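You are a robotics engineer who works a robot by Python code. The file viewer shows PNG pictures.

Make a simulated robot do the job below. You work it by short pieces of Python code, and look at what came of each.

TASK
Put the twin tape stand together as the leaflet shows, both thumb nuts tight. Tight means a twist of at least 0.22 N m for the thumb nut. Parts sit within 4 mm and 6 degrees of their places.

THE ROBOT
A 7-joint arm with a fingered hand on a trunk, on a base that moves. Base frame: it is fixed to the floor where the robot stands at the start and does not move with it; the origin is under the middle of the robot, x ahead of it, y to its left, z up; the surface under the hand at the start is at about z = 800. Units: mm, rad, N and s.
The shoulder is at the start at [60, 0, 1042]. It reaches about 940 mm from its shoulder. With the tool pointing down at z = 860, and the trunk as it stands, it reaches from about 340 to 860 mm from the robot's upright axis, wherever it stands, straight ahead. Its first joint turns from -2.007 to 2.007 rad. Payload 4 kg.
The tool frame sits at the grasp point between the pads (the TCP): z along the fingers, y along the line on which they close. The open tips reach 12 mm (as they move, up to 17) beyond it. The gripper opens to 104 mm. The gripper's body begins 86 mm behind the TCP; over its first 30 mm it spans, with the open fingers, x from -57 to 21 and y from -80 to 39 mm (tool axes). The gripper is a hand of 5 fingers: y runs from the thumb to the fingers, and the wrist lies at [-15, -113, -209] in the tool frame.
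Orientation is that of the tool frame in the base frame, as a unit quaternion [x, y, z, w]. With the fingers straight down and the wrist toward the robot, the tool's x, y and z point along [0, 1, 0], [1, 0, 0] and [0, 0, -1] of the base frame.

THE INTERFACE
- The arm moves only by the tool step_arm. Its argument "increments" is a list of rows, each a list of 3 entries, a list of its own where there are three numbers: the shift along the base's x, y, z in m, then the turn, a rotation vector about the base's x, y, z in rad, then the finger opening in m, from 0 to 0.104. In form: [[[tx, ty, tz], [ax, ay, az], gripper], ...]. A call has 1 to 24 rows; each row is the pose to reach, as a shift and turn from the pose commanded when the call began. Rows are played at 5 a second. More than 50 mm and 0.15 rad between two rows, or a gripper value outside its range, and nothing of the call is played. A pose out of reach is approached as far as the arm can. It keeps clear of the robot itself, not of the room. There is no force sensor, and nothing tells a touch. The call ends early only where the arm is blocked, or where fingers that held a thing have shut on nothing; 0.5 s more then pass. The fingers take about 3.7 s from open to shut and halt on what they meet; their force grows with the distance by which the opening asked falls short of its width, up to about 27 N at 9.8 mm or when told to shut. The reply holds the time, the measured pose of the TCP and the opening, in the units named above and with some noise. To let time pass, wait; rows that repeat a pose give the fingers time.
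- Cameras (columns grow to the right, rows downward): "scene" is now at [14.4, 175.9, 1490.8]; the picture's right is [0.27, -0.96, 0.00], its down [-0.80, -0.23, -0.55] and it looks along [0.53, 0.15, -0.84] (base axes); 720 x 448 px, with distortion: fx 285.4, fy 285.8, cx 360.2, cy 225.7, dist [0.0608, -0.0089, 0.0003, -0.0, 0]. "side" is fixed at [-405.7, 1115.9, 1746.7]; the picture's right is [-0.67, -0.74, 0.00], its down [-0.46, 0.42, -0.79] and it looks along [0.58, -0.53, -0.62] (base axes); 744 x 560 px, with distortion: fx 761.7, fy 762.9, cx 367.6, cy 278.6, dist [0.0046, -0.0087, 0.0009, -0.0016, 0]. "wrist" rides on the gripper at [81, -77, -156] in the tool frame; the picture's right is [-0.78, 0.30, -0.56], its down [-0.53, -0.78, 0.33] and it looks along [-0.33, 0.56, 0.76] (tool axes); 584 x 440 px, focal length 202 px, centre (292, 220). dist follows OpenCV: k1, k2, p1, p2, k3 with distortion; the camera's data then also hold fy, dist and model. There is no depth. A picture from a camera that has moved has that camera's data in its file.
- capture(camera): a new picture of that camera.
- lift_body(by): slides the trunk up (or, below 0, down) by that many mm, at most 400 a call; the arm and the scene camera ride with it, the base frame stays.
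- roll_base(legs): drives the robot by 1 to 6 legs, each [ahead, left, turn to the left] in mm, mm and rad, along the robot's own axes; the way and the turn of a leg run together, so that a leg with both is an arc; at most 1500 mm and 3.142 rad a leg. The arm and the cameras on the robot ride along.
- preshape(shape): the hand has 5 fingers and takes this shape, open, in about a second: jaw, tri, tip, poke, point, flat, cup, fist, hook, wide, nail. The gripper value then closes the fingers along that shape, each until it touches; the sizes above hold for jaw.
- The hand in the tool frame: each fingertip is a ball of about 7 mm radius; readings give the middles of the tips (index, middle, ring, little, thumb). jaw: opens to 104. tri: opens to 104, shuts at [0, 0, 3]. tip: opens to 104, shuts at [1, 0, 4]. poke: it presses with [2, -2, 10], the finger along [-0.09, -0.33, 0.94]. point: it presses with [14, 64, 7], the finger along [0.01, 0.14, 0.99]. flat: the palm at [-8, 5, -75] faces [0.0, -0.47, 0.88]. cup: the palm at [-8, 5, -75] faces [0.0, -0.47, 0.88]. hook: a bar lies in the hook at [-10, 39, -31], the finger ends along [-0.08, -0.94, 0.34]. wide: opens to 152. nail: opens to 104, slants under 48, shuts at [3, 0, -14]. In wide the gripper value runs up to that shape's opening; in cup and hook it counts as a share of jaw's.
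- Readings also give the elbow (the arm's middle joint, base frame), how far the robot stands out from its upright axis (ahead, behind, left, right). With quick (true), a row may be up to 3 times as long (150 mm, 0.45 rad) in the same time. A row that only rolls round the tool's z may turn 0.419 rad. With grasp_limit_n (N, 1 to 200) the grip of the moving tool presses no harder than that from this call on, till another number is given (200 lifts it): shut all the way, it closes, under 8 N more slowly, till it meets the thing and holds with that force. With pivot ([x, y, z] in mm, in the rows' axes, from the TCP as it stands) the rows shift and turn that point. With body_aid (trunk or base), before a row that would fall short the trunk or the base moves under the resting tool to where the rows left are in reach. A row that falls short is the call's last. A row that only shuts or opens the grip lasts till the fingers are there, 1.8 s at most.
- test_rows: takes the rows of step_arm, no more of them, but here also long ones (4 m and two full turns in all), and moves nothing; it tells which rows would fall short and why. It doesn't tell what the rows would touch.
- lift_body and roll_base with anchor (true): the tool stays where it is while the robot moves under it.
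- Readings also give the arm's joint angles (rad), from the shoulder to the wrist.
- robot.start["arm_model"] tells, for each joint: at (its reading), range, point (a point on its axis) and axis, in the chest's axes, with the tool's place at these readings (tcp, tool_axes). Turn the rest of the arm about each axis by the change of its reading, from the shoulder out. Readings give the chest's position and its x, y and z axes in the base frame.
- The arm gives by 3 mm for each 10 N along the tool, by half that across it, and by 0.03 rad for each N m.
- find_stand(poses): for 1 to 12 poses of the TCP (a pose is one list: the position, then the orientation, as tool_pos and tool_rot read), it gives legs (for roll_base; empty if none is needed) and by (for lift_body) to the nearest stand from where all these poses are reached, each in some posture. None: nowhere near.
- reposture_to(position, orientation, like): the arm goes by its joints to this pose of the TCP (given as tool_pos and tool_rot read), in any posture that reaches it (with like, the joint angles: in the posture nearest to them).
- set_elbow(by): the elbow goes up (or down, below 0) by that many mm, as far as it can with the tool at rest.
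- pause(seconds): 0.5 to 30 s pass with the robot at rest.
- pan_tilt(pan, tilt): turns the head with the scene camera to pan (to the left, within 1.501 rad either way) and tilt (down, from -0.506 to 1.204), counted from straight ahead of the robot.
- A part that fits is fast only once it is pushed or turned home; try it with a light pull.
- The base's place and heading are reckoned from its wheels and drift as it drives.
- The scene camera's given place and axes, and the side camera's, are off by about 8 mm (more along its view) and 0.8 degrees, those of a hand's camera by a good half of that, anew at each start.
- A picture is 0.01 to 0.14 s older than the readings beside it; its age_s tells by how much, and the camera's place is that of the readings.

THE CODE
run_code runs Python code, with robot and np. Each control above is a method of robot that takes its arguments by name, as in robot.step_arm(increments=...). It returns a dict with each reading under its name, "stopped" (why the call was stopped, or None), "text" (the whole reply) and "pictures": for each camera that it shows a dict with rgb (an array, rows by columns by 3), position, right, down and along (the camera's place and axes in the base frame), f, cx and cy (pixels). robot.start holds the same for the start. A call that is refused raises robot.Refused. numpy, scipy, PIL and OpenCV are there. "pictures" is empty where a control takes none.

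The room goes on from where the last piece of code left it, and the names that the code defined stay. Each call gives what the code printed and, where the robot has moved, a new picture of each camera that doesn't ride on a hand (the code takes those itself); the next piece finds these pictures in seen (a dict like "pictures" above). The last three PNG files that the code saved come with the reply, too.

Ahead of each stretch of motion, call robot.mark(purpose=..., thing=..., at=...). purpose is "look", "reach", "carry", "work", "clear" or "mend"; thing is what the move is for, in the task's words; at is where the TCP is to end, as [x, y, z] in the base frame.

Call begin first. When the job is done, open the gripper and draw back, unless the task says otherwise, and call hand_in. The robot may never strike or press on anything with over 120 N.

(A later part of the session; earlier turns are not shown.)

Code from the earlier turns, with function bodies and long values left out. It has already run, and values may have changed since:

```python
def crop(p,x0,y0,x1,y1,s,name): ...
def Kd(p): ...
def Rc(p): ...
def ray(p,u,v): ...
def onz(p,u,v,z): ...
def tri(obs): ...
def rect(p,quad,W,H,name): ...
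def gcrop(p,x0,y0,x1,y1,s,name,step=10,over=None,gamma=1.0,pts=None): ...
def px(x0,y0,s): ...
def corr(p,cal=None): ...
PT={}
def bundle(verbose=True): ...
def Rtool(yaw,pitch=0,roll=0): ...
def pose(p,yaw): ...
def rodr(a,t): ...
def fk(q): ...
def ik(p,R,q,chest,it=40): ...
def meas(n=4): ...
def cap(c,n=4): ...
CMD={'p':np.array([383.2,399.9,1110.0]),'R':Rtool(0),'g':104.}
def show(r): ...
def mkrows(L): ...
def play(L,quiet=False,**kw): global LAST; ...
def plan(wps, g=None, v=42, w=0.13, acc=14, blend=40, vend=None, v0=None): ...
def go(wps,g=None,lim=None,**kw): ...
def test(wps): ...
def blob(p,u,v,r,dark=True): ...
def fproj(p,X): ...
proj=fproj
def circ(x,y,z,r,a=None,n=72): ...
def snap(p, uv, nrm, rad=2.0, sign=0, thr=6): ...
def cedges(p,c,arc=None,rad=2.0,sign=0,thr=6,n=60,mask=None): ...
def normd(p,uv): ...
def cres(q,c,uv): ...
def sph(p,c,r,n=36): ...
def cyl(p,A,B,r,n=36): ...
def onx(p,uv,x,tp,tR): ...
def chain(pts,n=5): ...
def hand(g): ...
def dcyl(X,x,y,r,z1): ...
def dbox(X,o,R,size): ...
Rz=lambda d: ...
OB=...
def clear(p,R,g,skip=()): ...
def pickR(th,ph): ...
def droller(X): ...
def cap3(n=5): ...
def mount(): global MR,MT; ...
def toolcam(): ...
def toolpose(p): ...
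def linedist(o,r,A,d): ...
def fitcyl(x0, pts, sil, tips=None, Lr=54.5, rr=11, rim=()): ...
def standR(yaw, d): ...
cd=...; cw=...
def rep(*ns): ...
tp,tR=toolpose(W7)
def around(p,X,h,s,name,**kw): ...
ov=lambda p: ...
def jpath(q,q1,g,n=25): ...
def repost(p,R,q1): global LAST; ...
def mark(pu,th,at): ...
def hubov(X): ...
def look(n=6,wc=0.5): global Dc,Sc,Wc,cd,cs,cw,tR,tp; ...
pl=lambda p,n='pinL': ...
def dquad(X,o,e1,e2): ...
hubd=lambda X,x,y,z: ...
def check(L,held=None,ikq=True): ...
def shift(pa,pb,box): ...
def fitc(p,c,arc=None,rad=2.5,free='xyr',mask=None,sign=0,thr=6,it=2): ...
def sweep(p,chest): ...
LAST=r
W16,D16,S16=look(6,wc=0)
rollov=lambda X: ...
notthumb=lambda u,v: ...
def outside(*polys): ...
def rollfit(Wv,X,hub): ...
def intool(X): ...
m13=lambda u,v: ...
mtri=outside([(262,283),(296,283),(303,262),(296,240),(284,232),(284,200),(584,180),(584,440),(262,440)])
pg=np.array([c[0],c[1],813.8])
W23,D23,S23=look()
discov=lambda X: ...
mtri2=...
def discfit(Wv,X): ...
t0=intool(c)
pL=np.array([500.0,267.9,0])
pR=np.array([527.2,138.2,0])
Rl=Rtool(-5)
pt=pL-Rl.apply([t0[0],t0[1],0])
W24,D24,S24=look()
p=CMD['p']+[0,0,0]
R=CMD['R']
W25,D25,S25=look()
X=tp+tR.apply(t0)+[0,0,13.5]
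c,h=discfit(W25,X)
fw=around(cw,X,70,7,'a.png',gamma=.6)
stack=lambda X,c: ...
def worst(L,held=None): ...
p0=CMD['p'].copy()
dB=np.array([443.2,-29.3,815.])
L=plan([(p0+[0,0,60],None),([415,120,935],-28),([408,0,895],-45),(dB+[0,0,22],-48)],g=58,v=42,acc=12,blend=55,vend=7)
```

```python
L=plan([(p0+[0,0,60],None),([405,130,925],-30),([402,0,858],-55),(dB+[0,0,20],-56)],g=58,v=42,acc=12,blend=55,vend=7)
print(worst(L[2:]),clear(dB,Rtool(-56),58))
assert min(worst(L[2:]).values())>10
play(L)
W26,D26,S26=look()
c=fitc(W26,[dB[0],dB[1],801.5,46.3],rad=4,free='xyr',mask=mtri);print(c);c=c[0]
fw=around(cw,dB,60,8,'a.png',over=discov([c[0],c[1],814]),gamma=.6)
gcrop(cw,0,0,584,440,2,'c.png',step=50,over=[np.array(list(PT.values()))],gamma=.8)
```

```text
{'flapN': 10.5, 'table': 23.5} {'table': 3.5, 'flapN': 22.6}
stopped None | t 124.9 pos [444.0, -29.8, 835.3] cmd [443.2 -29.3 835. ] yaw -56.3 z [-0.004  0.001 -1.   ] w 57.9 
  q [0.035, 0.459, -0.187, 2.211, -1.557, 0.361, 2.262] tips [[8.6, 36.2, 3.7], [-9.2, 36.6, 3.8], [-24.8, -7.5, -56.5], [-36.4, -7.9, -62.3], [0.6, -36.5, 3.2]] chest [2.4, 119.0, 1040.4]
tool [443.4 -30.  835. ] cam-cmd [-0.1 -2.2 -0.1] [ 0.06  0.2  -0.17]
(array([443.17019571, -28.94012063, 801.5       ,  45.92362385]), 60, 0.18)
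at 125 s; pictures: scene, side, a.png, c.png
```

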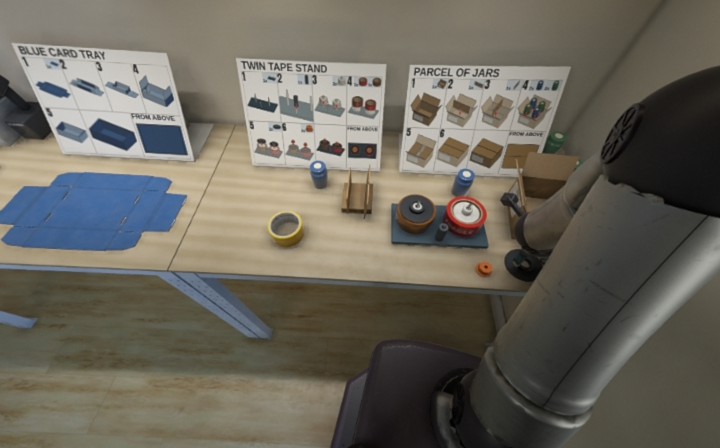

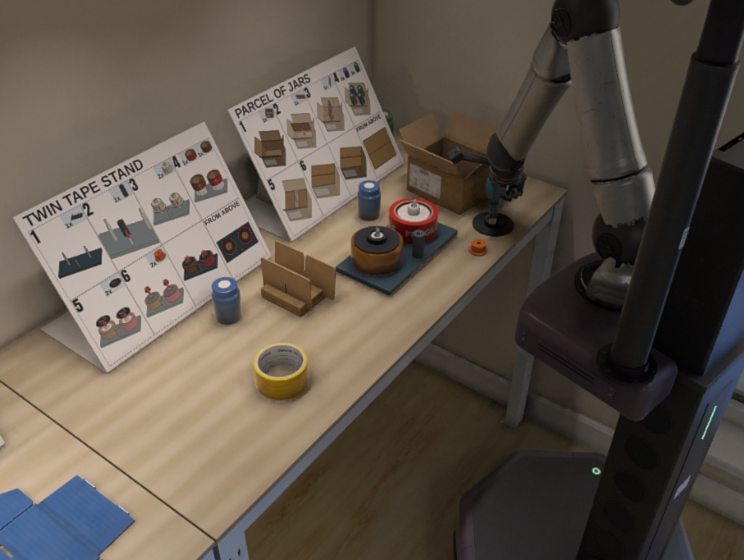

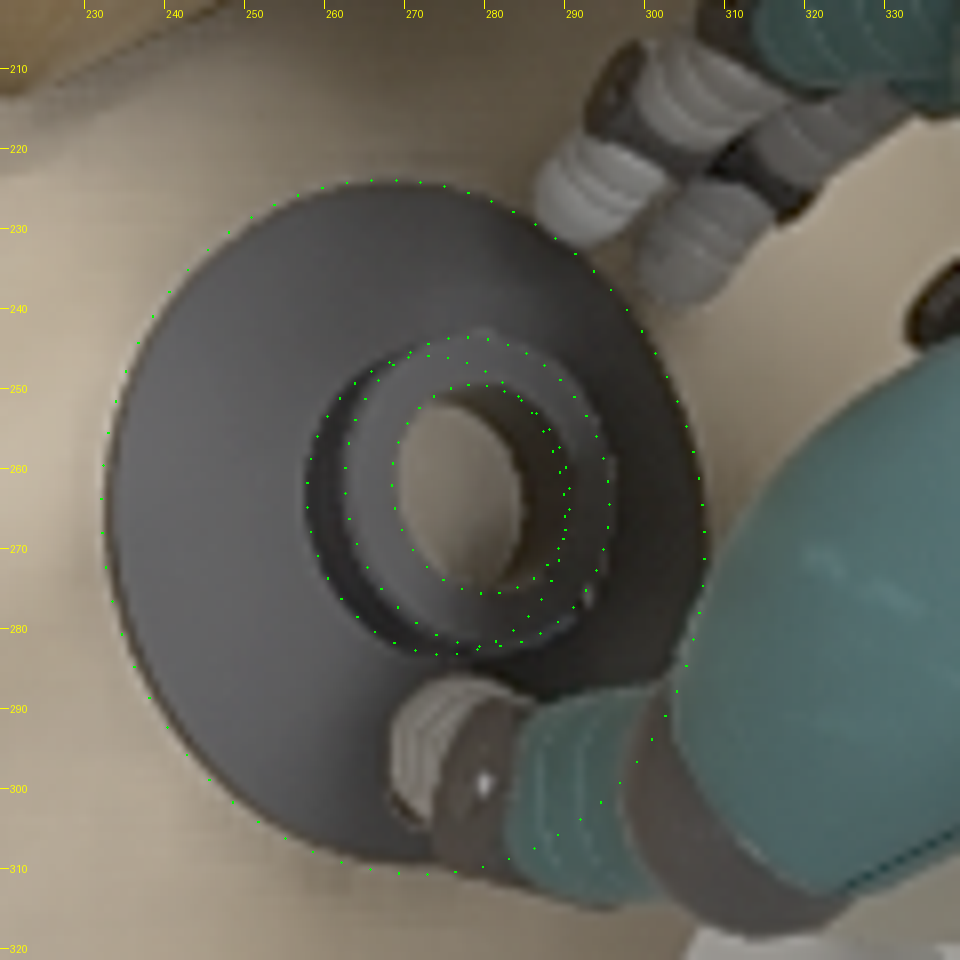

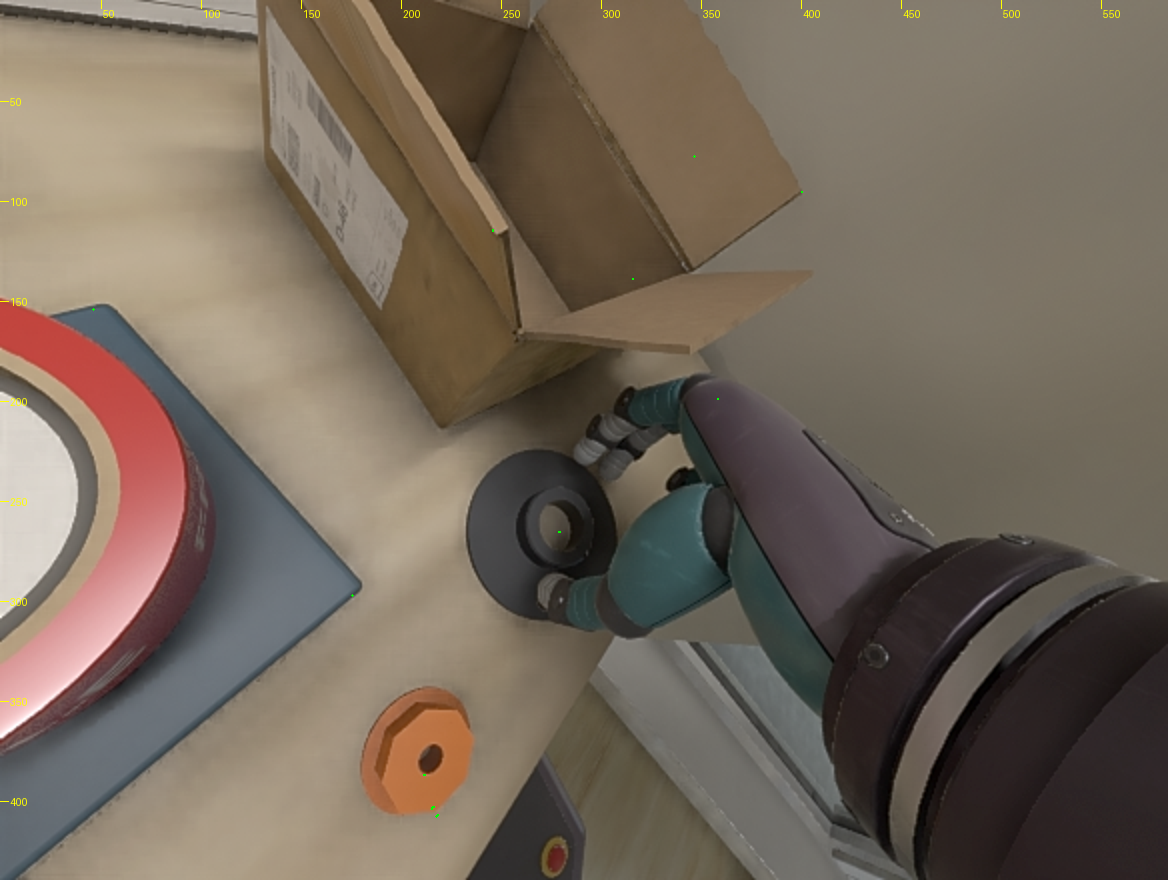

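```python
pg=np.array([c[0],c[1]+0.4,816.3])
go([(pg,None)],v=10,acc=3,v0=7)
play([(pg,CMD['R'],0)],grasp_limit_n=10)
W27,D27,S27=look()
ty=(W27['tips'][4][1]+W27['tips'][:2,1].mean())/2+1.2
c,h=discfit(W27,tp+tR.apply([0,ty,2])); t0=intool(c); print(t0)
assert 26<LAST['width']<42
Rl=Rtool(-22); pt=pR-Rl.apply([t0[0],t0[1],0])
discpts=np.vstack([circ(t0[0],t0[1],17,r,n=36) for r in (46,35,24,13)])
L=plan([(pg+[-3,0,32],None),([400,0,865],-55),([405,95,936],-38),(pt+[0,0,934],Rl),(pt+[0,0,920],Rl)],v=34,acc=7,v0=4,vend=5,blend=40)
w=worst(L[2:-2],discpts);print(w); assert min(w.values())>8
mark('carry','second disc',pt+[0,0,881])
play(L)
W28,D28,S28=look()
X=tp+tR.apply(t0)+[0,0,13.5]; c,h=discfit(W28,X); print(intool(c))
print('roll',fitc(W28,[pR[0],pR[1],865.7,51.3],arc=(0,70),rad=2,free='xy'))
fw=around(cw,X,70,7,'a.png',over=discov(c[:3]+[0,0,12.5])+rollov(pR+[0,0,866])[1:2]+[pR+[0,0,898],pL+[0,0,898]],gamma=.6)
fd=around(cd,X-[0,0,25],45,11,'b.png',over=discov(c[:3]+[0,0,12.5])[3:],gamma=.7)
```

```text
stopped None | t 126.1 pos [443.4, -28.8, 816.9] cmd [443.2 -28.5 816.3] yaw -56.3 z [-0.004  0.001 -1.   ] w 57.9 
  q [0.031, 0.518, -0.19, 2.211, -1.702, 0.358, 2.429] tips [[8.6, 36.2, 3.7], [-9.2, 36.6, 3.8], [-24.8, -7.5, -56.5], [-36.4, -7.9, -62.3], [0.6, -36.5, 3.2]] chest [2.5, 119.0, 1040.4]
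stopped None | t 127.9 pos [443.5, -28.8, 816.9] cmd [443.2 -28.5 816.3] yaw -56.3 z [-0.002 -0.001 -1.   ] w 34.1 
  q [0.031, 0.518, -0.19, 2.211, -1.703, 0.358, 2.431] tips [[8.3, 22.2, 4.8], [-8.9, 23.9, 4.0], [-24.6, -7.3, -61.9], [-36.0, -7.2, -67.1], [0.5, -26.4, 3.2]] chest [2.5, 119.0, 1040.4]
tool [443.  -29.3 816.5] cam-cmd [-0.9 -2.8  0.3] [-0.01  0.28 -0.19]
rim (array([442.14947054, -29.80977822, 798.76055852,  46.2       ]), 61, 0.17)
hole (array([461.94215508, -49.00489843, 812.26055852,  13.5       ]), 18, 0.43)
[-0.94156456 -0.03474763 17.77492743]
{'flapN': 10.3, 'held-stackR': 17.3, 'stackR': 23.1}
stopped None | t 131.6 pos [528.3, 138.7, 922.1] cmd [527.6 139.1 920. ] yaw -22.2 z [ 0.003 -0.001 -1.   ] w 34.9 
  q [-0.112, 0.312, 0.026, 2.03, -0.983, 0.379, 1.375] tips [[8.3, 22.2, 4.8], [-8.9, 23.9, 4.0], [-24.8, -4.6, -66.3], [-37.0, -5.0, -70.8], [-0.3, -26.1, 3.0]] chest [2.4, 119.4, 1040.4]
tool [527.8 138.5 920.5] cam-cmd [ 0.3 -2.  -0.3] [-0.17 -0.05 -0.14]
rim (array([527.21027342, 137.50958045, 903.12535244,  46.2       ]), 54, 0.3)
hole (array([527.35631897, 136.34844729, 916.62535244,  13.5       ]), 24, 0.06)
[-1.07657679 -0.24480117 17.33782723]
roll (array([526.7145897 , 137.88871323, 865.7       ,  51.3       ]), 44, 0.25)
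at 132 s; pictures: scene, side, a.png, b.png
```

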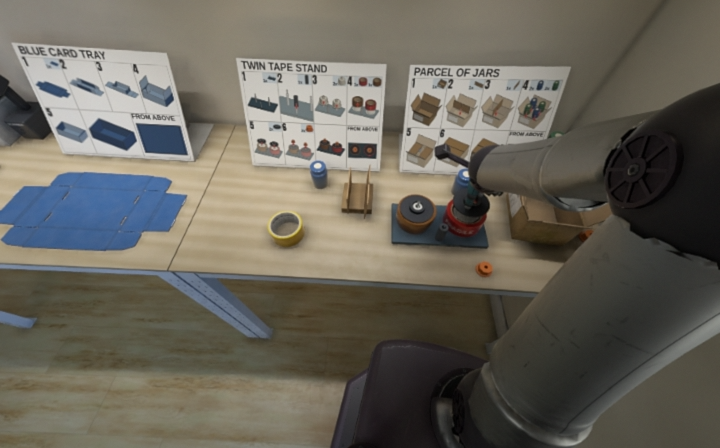

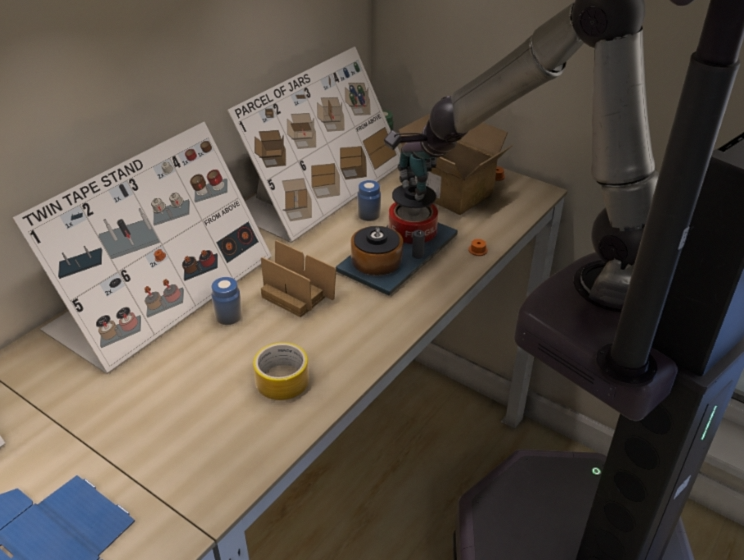

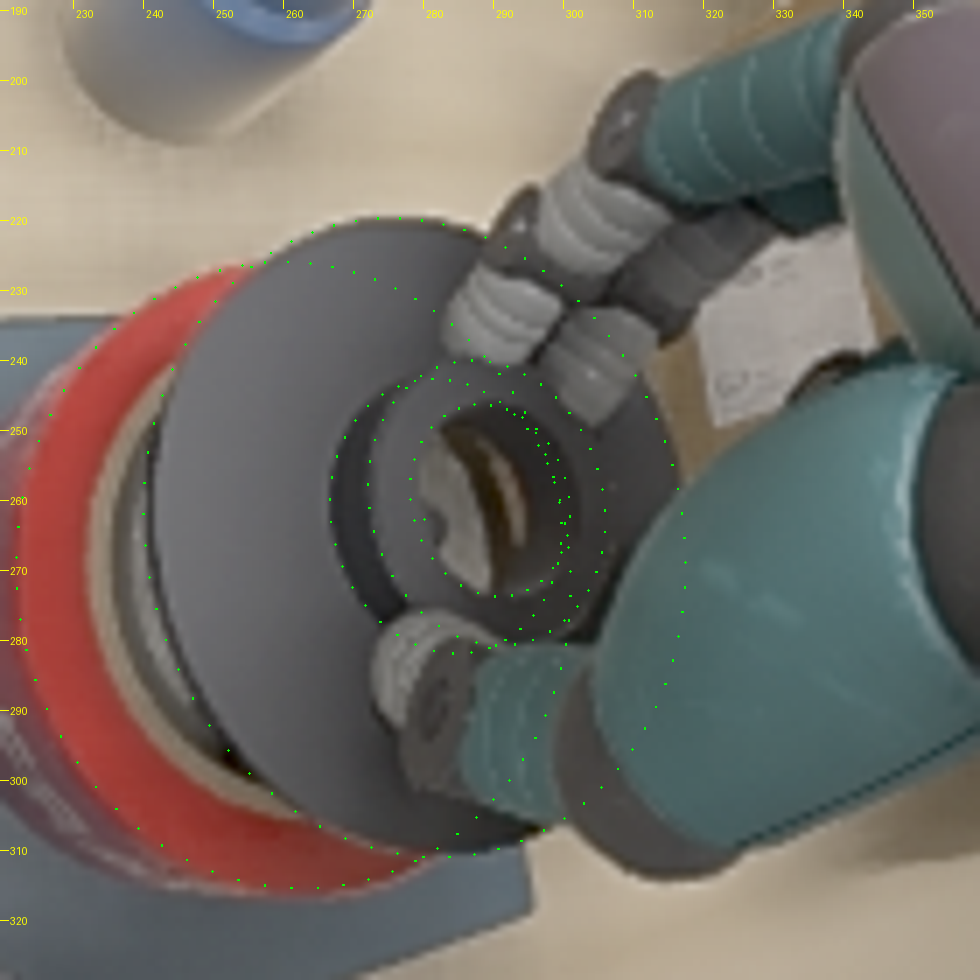

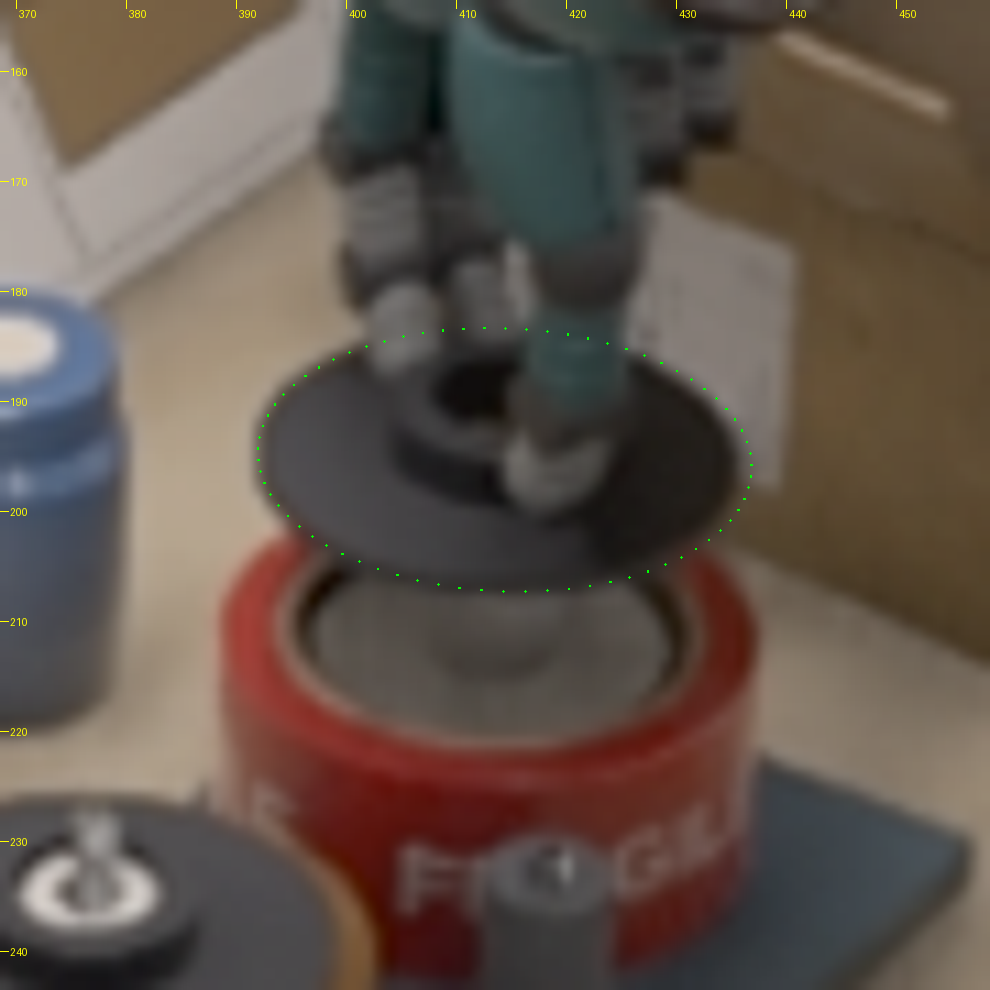

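```python
print(onz(cw,*fw(425,527),898))
p=CMD['p']+[-0.6,0,0]; R=CMD['R']
play([(p+[0,0,-d],R,0) for d in (6,14,20,24,28,32,35,38)])
W29,D29,S29=look()
X=tp+tR.apply(t0)+[0,0,13.5]; c,h=discfit(W29,X); print(intool(c))
fw=around(cw,X,70,7,'a.png',gamma=.6)
fd=around(cd,X-[0,0,15],45,11,'b.png',over=discov(np.array([525.9,139.4,880]))[3:],gamma=.7)
fn=around(corr(W26),PT['nutA']+[0,-4,-5],45,11,'c.png',gamma=.8)
```

```text
[526.05661743 138.038706   898.        ]
stopped None | t 133.6 pos [528.7, 137.9, 884.1] cmd [527.  139.1 882. ] yaw -22.2 z [ 0.004 -0.002 -1.   ] w 33.7 
  q [-0.22, 0.398, -0.096, 2.056, -1.192, 0.293, 1.623] tips [[8.3, 22.2, 4.8], [-9.5, 22.7, 4.2], [-24.8, -4.6, -66.3], [-37.0, -5.0, -70.8], [0.7, -27.0, 3.3]] chest [2.4, 119.4, 1040.5]
tool [527.5 138.4 883.1] cam-cmd [ 0.2 -1.3  2.5] [-0.14 -0.16 -0.01]
rim (array([526.97428108, 137.41092885, 864.61478183,  46.2       ]), 62, 0.09)
hole (array([527.56535547, 135.81641611, 878.11478183,  13.5       ]), 22, 0.1)
[-1.11107885 -0.13071271 18.527006  ]
at 134 s; pictures: scene, side, a.png, b.png, c.png
```

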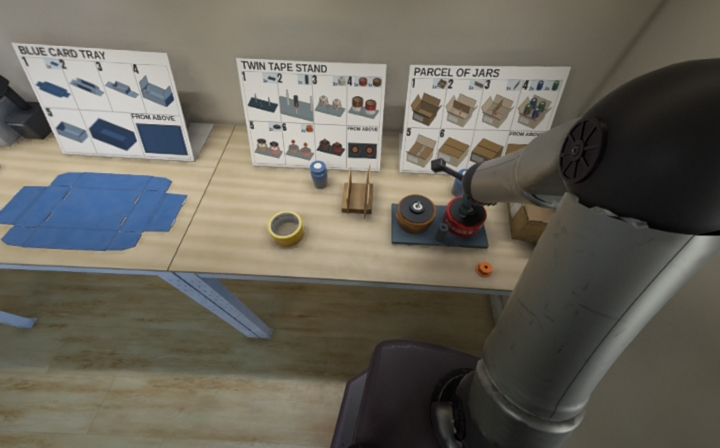

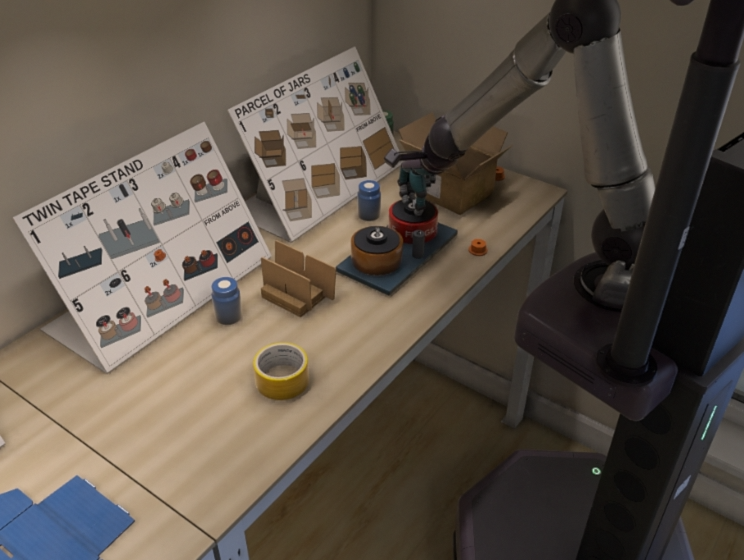

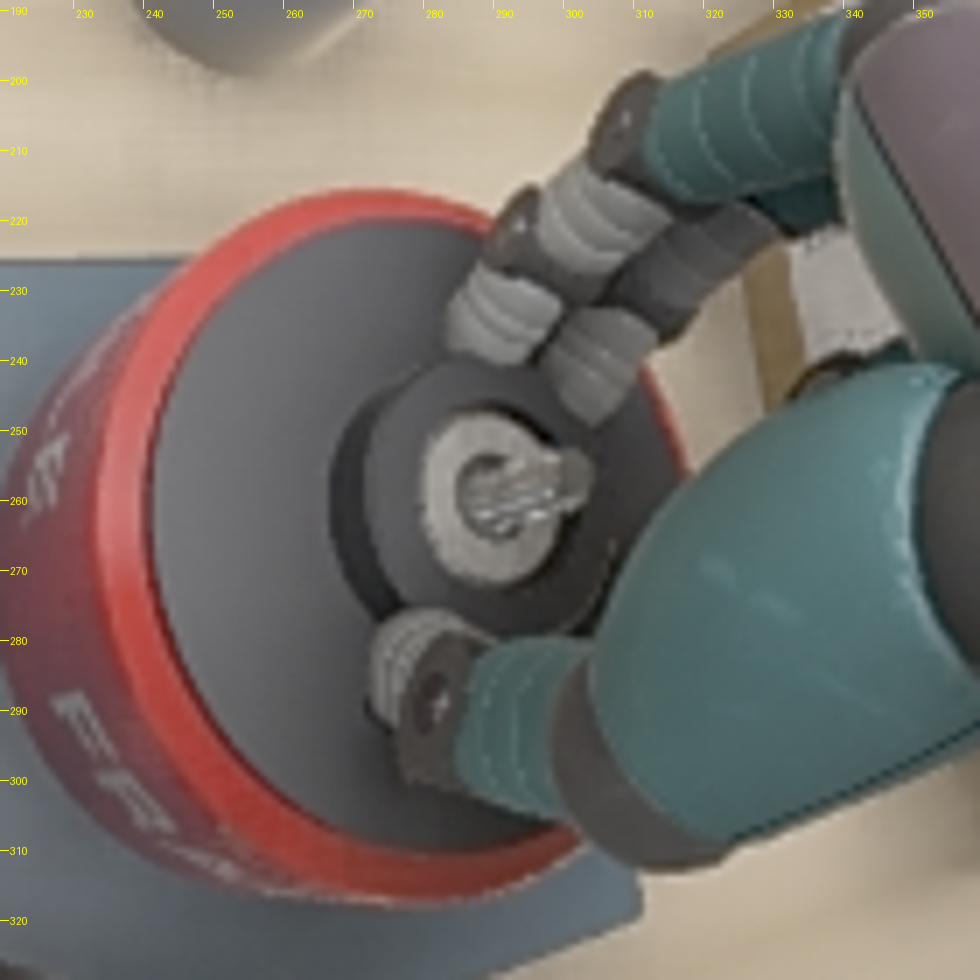

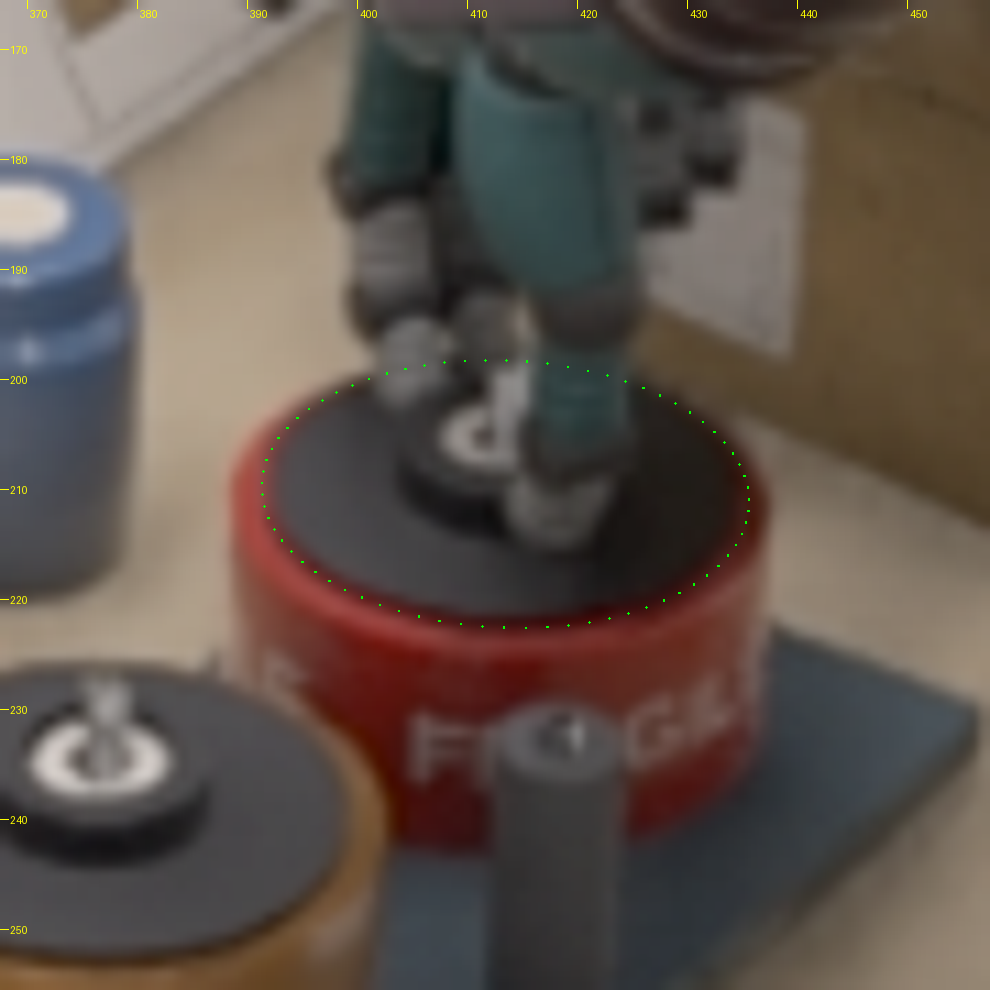

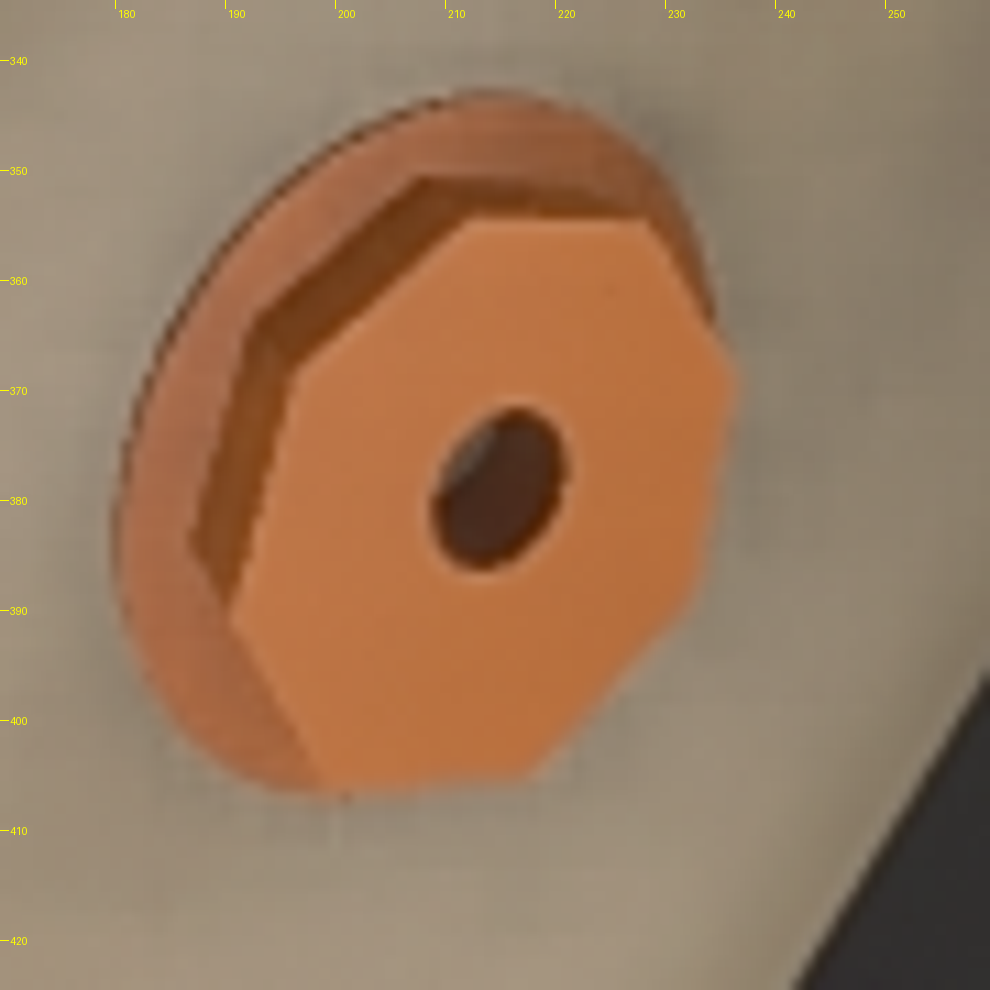

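```python
print(LAST['text'])
c26=corr(W26); V=np.array([onz(c26,*fn(*u),820) for u in [(472,217),(647,219),(742,374),(697,606),(531,781),(330,793),(230,622),(293,373)]])
nA=V.mean(0); print(nA,np.linalg.norm(V-nA,axis=1).round(1),np.degrees(np.arctan2(*(V-nA)[:,1::-1].T)).round(),onz(c26,*fn(500,489),820))
print(fitc(W26,[nA[0],nA[1],820,4.2],sign=1),fitc(W26,[nA[0],nA[1],802,20],arc=(0,90),rad=3))
print([tri([(c26,*fn(500,489)),(corr(W16),*blob(W16,349.5,376,3))])],[onz(c26,*fn(424,177),z).round(1) for z in (803,804,805)],V[0])
def sweep2(p,chest,y0=-20):
    q,e=ik(p,Rtool(y0).as_matrix(),np.array([-.2,.3,0,2,-.9,.5,1.3]),chest); 
    for d in (1,-1):
        qq=q.copy();y=y0;out=[]
        while abs(y)<220:
            q2,e=ik(p,Rtool(y+d*5).as_matrix(),qq,chest,6)
            if e>2e-3: break
            qq=q2;y+=d*5
            if y%40==0: out.append((y,qq[[2,4,5,6]].round(1).tolist()))
        print('   ',y,out)
for z in (1041,990,950):
    chest=np.array([2,120,z]); print(z)
    for p in (pL,pR): sweep2(p+[0,0,900],chest)
    print('   nutA',ik([400,67,815],Rtool(-40).as_matrix(),np.array([-.2,.3,0,2,-.9,.5,1.3]),chest)[0].round(2))
```

```text
t: 133.6
tool_pos: [528.7, 137.9, 884.1]
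tool_rot: [0.83, 0.558, 0.001, 0.002]
width: 33.7
shape: tri
fingertips: [[8.3, 22.2, 4.8], [-9.5, 22.7, 4.2], [-24.8, -4.6, -66.3], [-37.0, -5.0, -70.8], [0.7, -27.0, 3.3]]
joint angles: [-0.22, 0.398, -0.096, 2.056, -1.192, 0.293, 1.623]
elbow: [194.0, 146.0, 1364.8]
joints allow a turn about the tool's z of: [3.142, -0.349]
trunk travel left (down, up): [-622.0, 368.0]
robot x, y, heading: [0.6, 117.9, -0.004]
stands out: [583.0, 276.0, 276.0, 276.0]
chest position: [2.4, 119.4, 1040.5]
chest axes: [[1.0, -0.0009, -0.0011], [0.0009, 1.0, -0.0008], [0.0011, 0.0008, 1.0]]
head pan, tilt: [0.274, 0.99]
[402.24082448  67.56326488 820.        ] [15.8 15.9 16.1 16.1 15.9 15.8 15.8 16. ] [ -21.  -65. -111. -157.  159.  114.   70.   24.] [402.33290367  67.57469579 820.        ]
(array([402.29882562,  67.5715416 , 820.        ,   4.13246364]), 120, 0.07) (array([402.66608032,  67.6443845 , 802.        ,  19.66376248]), 60, 0.1)
[(array([400.71376901,  67.19420733, 817.31920576]), [array([0.6, 0.5]), array([-0.1, -0.4])])] [array([416.3,  61.4, 803. ]), array([416.6,  61.5, 804. ]), array([416.9,  61.6, 805. ])] [417.0515082   61.99695151 820.        ]
1041
    180 [(0, [0.0, -1.1, 0.3, 1.4]), (40, [1.0, -0.9, 0.3, 0.2]), (80, [1.4, -0.8, 0.8, -0.7]), (120, [1.5, -0.7, 1.4, -1.3]), (160, [1.5, -0.8, 1.8, -1.9])]
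    -150 [(-40, [-0.0, -0.9, 0.8, 1.9]), (-80, [-0.1, -0.6, 1.2, 2.2]), (-120, [-0.1, -0.3, 1.6, 2.6])]
    165 [(0, [0.3, -0.9, 0.1, 0.8]), (40, [1.3, -0.8, 0.5, -0.2]), (80, [1.5, -0.7, 1.0, -1.0]), (120, [1.5, -0.7, 1.6, -1.6]), (160, [1.5, -0.8, 2.0, -2.1])]
    -175 [(-40, [-0.2, -1.0, 0.5, 1.7]), (-80, [-0.2, -0.6, 1.0, 2.1]), (-120, [-0.2, -0.3, 1.4, 2.4]), (-160, [-0.3, 0.0, 1.7, 2.8])]
   nutA [ 0.05  0.43  0.1   2.43 -2.01  0.51  2.67]
990
    180 [(0, [0.1, -0.8, 0.4, 1.1]), (40, [1.0, -0.2, 0.3, -0.3]), (80, [1.3, -0.3, 0.8, -1.0]), (120, [1.4, -0.4, 1.3, -1.5]), (160, [1.4, -0.5, 1.8, -2.0])]
    -150 [(-40, [0.0, -0.8, 0.9, 1.8]), (-80, [-0.0, -0.6, 1.4, 2.2]), (-120, [-0.1, -0.3, 1.7, 2.6])]
    165 [(0, [0.4, -0.4, 0.3, 0.4]), (40, [1.1, -0.2, 0.5, -0.7]), (80, [1.3, -0.3, 1.0, -1.2]), (120, [1.3, -0.4, 1.5, -1.7]), (160, [1.3, -0.6, 1.9, -2.2])]
    -170 [(-40, [-0.0, -0.9, 0.7, 1.5]), (-80, [-0.1, -0.7, 1.2, 2.0]), (-120, [-0.2, -0.4, 1.6, 2.4]), (-160, [-0.2, -0.0, 1.8, 2.8])]
   nutA [-0.34  0.23 -0.31  2.43 -1.57  0.35  2.23]
950
    185 [(0, [0.2, -0.6, 0.5, 0.9]), (40, [0.7, 0.3, 0.5, -0.7]), (80, [0.9, 0.2, 0.9, -1.3]), (120, [1.0, 0.0, 1.4, -1.7]), (160, [1.0, -0.2, 1.8, -2.1])]
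    -150 [(-40, [0.1, -0.8, 1.0, 1.7]), (-80, [0.0, -0.6, 1.4, 2.2]), (-120, [-0.1, -0.3, 1.8, 2.6])]
    170 [(0, [0.3, -0.2, 0.4, 0.2]), (40, [0.8, 0.4, 0.6, -1.1]), (80, [0.9, 0.2, 1.1, -1.5]), (120, [0.9, -0.0, 1.6, -1.9]), (160, [1.0, -0.3, 1.9, -2.4])]
    -170 [(-40, [0.0, -0.8, 0.8, 1.4]), (-80, [-0.0, -0.7, 1.3, 2.0]), (-120, [-0.1, -0.4, 1.6, 2.4]), (-160, [-0.2, -0.1, 1.9, 2.8])]
   nutA [-0.25  0.08 -0.22  2.4  -1.21  0.43  1.81]
at 134 s; pictures: none, as the robot has not moved
```

```python
p0=CMD['p'].copy(); nA=np.array([401.8,67.6,819.])
L=plan([(p0+[0,0,55],None),(nA+[0,0,120],-43.5)],g=52,v=36,acc=12,blend=40); print(worst(L[2:]),[clear(nA+[0,0,h],Rtool(-43.5),52) for h in (90,60,30)])
assert min(list(worst(L[2:]).values())+[99])>10
mark('clear','second disc',p0+[0,0,55]); play([(p0,CMD['R'],52)],quiet=True)
mark('reach','thumb nut',nA-[0,0,3]); play(L)
r=robot.lift_body(by=-100); LAST=r; CMD['p']=CMD['p']-[0,0,100]; show(r)
W30,D30,S30=look()
def nutov(X,a0=24): 
    a=np.radians(a0+45*np.arange(9)); T=circ(*X,16,a=a); return [np.vstack([np.linspace(T[i],T[i+1],5) for i in range(8)]),circ(*X,4.2,n=12),circ(X[0],X[1],X[2]-17,20,n=40)]
fw=around(cw,nA,40,12,'a.png',over=nutov(nA),gamma=.8)
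fd=around(cd,nA,30,16,'b.png',over=nutov(nA),gamma=.8)
```

```text
{} [{}, {}, {'nutA': 19.6}]
stopped None | t 137.8 pos [400.8, 67.7, 940.4] cmd [401.8  67.6 939. ] yaw -43.4 z [-0.001 -0.003 -1.   ] w 52.3 
  q [-0.117, -0.014, -0.058, 2.346, -0.983, 0.559, 1.607] tips [[8.6, 33.4, 4.3], [-8.4, 33.9, 4.2], [-25.3, -6.5, -55.3], [-36.3, -8.2, -61.4], [-0.2, -33.9, 2.4]] chest [1.6, 119.9, 1041.9]
stopped None | t 139.7 pos [401.1, 66.7, 840.6] cmd [401.8  67.6 839. ] yaw -43.4 z [ 0.  0. -1.] w 52.3 
  q [-0.113, -0.012, -0.052, 2.346, -0.983, 0.559, 1.609] tips [[8.6, 33.4, 4.3], [-8.4, 33.9, 4.2], [-25.3, -6.5, -55.3], [-36.3, -8.2, -61.4], [-0.2, -33.9, 2.4]] chest [0.8, 120.3, 940.8]
tool [401.6  67.2 839.6] cam-cmd [ 0.  -0.8  0.7] [-0.07  0.11  0.02]
at 140 s; pictures: scene, side, a.png, b.png
```

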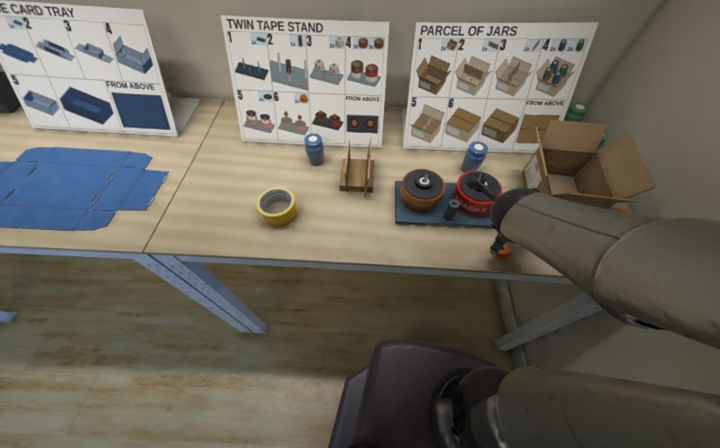

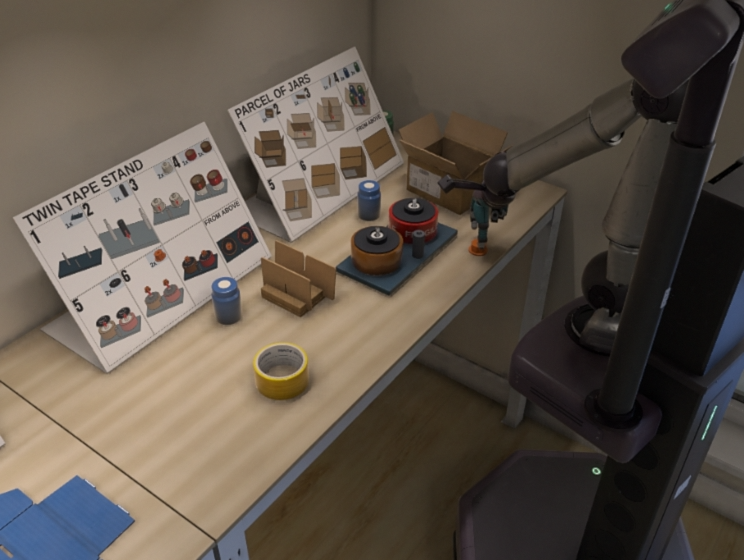

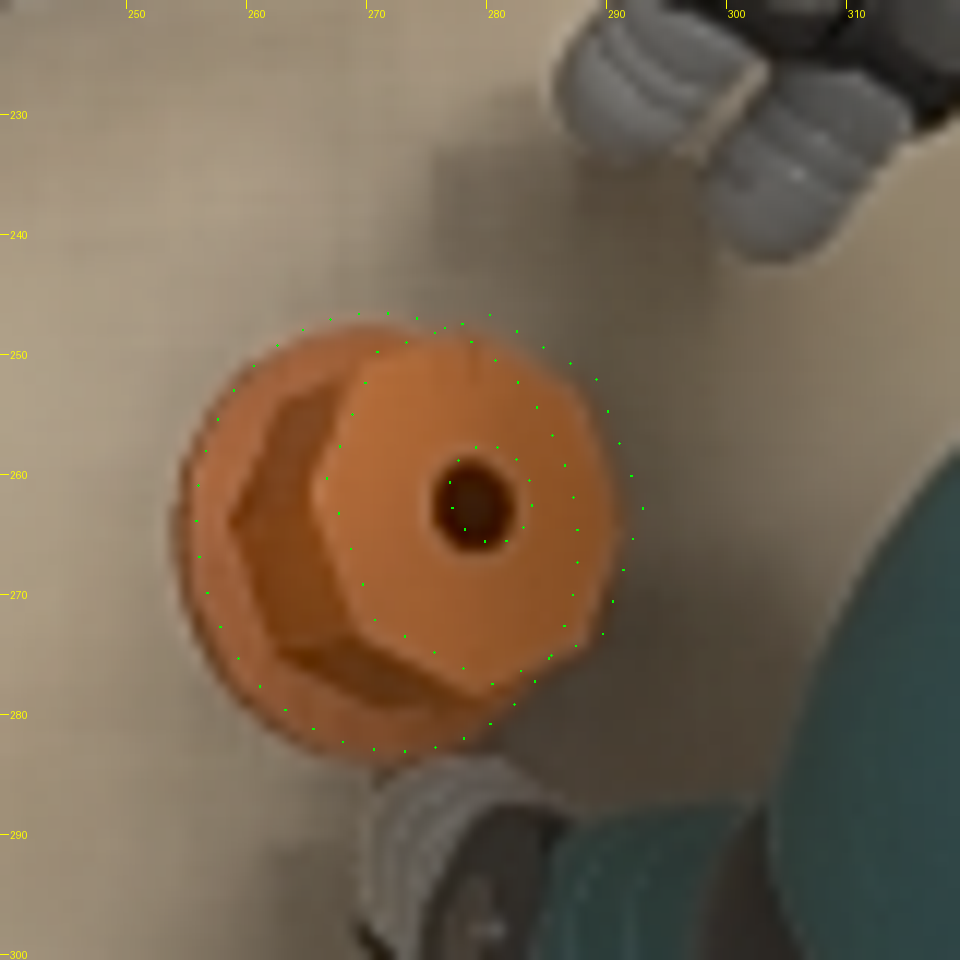

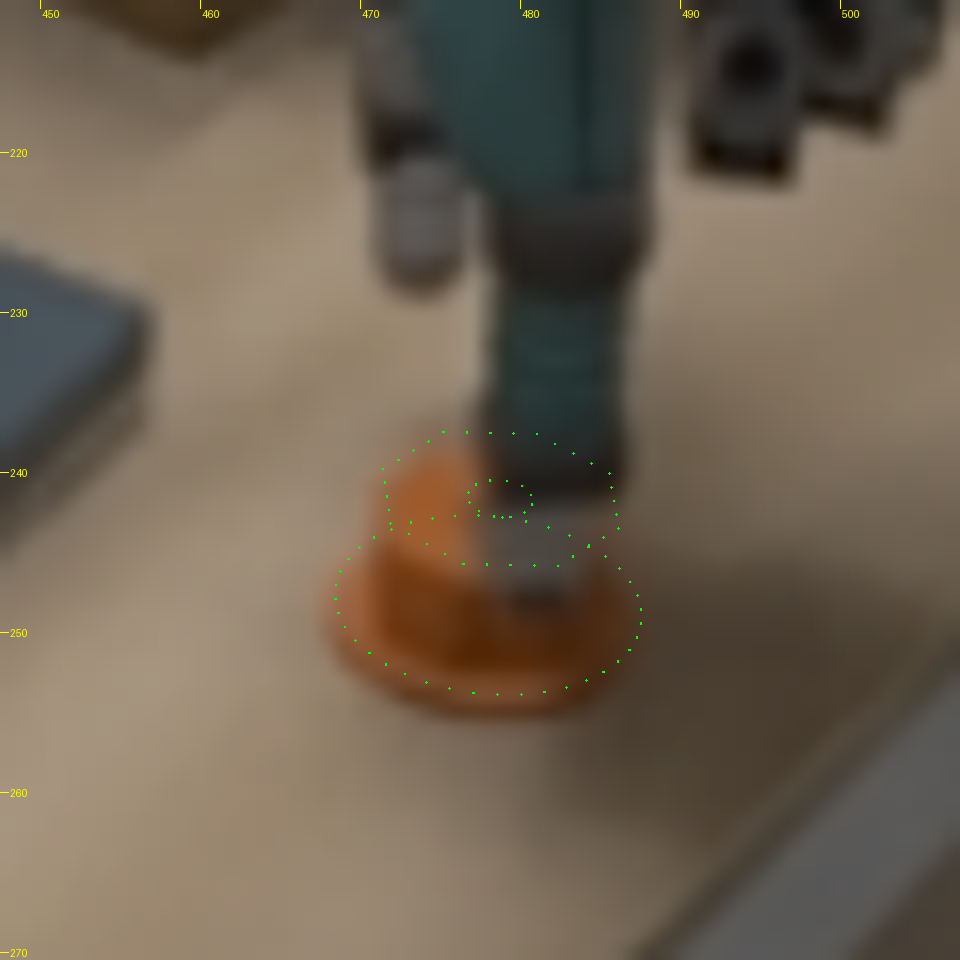

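```python
uv=blob(W30,*fw(474,505),5.5); X,e=tri([(cw,*uv),(c26,*fn(500,489))]); print(X,e,onz(cw,*uv,818))
nA=onz(cw,*uv,818)
pg=np.array([nA[0]+.2,nA[1]+.4,815.0])
go([(pg,None)],v=10,acc=3,v0=7)
play([(pg,CMD['R'],0)],grasp_limit_n=12)
W31,D31,S31=look()
fw=around(cw,nA,40,12,'a.png',over=nutov(nA),gamma=.8)
uv=blob(W31,*proj(cw,nA)[0],5.5); print(uv,intool(onz(cw,*uv,818)))
for y in (120,150):
    test([(pg+[0,0,120],-40),(pL+[0,0,945],40),(pL+[0,0,935],y),(pL+[0,0,910],y),(pL+[0,0,905],30),(pL+[0,0,905],-60),(pL+[0,0,900],-140)])
```

```text
[400.93396198  67.37572181 815.69595874] [array([0.3, 0.2]), array([-0.4, -0.2])] [401.2146156   69.07106001 818.        ]
stopped None | t 140.8 pos [402.2, 68.0, 817.8] cmd [401.4  69.5 815. ] yaw -43.4 z [-0.001 -0.003 -1.   ] w 52.3 
  q [-0.119, 0.058, -0.052, 2.374, -1.121, 0.511, 1.775] tips [[8.6, 33.4, 4.3], [-8.4, 33.9, 4.2], [-25.3, -6.5, -55.3], [-36.3, -8.2, -61.4], [-0.2, -33.9, 2.4]] chest [0.9, 120.3, 940.8]
stopped None | t 143.0 pos [402.3, 68.2, 817.9] cmd [401.4  69.5 815. ] yaw -43.4 z [-0.001 -0.003 -1.   ] w 24.4 
  q [-0.119, 0.058, -0.052, 2.374, -1.121, 0.511, 1.777] tips [[8.7, 16.1, 4.2], [-9.2, 17.6, 4.1], [-25.3, -7.1, -63.2], [-36.3, -7.0, -67.6], [-0.2, -21.9, 3.3]] chest [0.8, 120.3, 940.8]
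tool [401.3  68.2 816.4] cam-cmd [-1.3 -3.7  2.5] [-0.23  0.07  0.11]
(np.float64(292.8808720890903), np.float64(260.4314587549626)) [-1.02502236 -2.37614388 -1.63832302]
every row is in reach
fingertips at the last pose, as now bent (base frame): [[494.0, 250.0, 897.0], [482.0, 263.0, 897.0], [490.0, 291.0, 964.0], [483.0, 299.0, 969.0], [517.0, 281.0, 898.0]]
would fall short: row 3, 4, 5 (row 3: joint 6 at its end (1 is at the shoulder); short by 4.0 mm and 1.152 rad; another posture of the arm reaches the last pose; with body_aid the robot looks for a place from which the rows are in reach)
fingertips at the last pose, as now bent (base frame): [[494.0, 250.0, 897.0], [482.0, 263.0, 897.0], [490.0, 291.0, 964.0], [483.0, 299.0, 969.0], [517.0, 281.0, 898.0]]
at 143 s; pictures: scene, side, a.png
```

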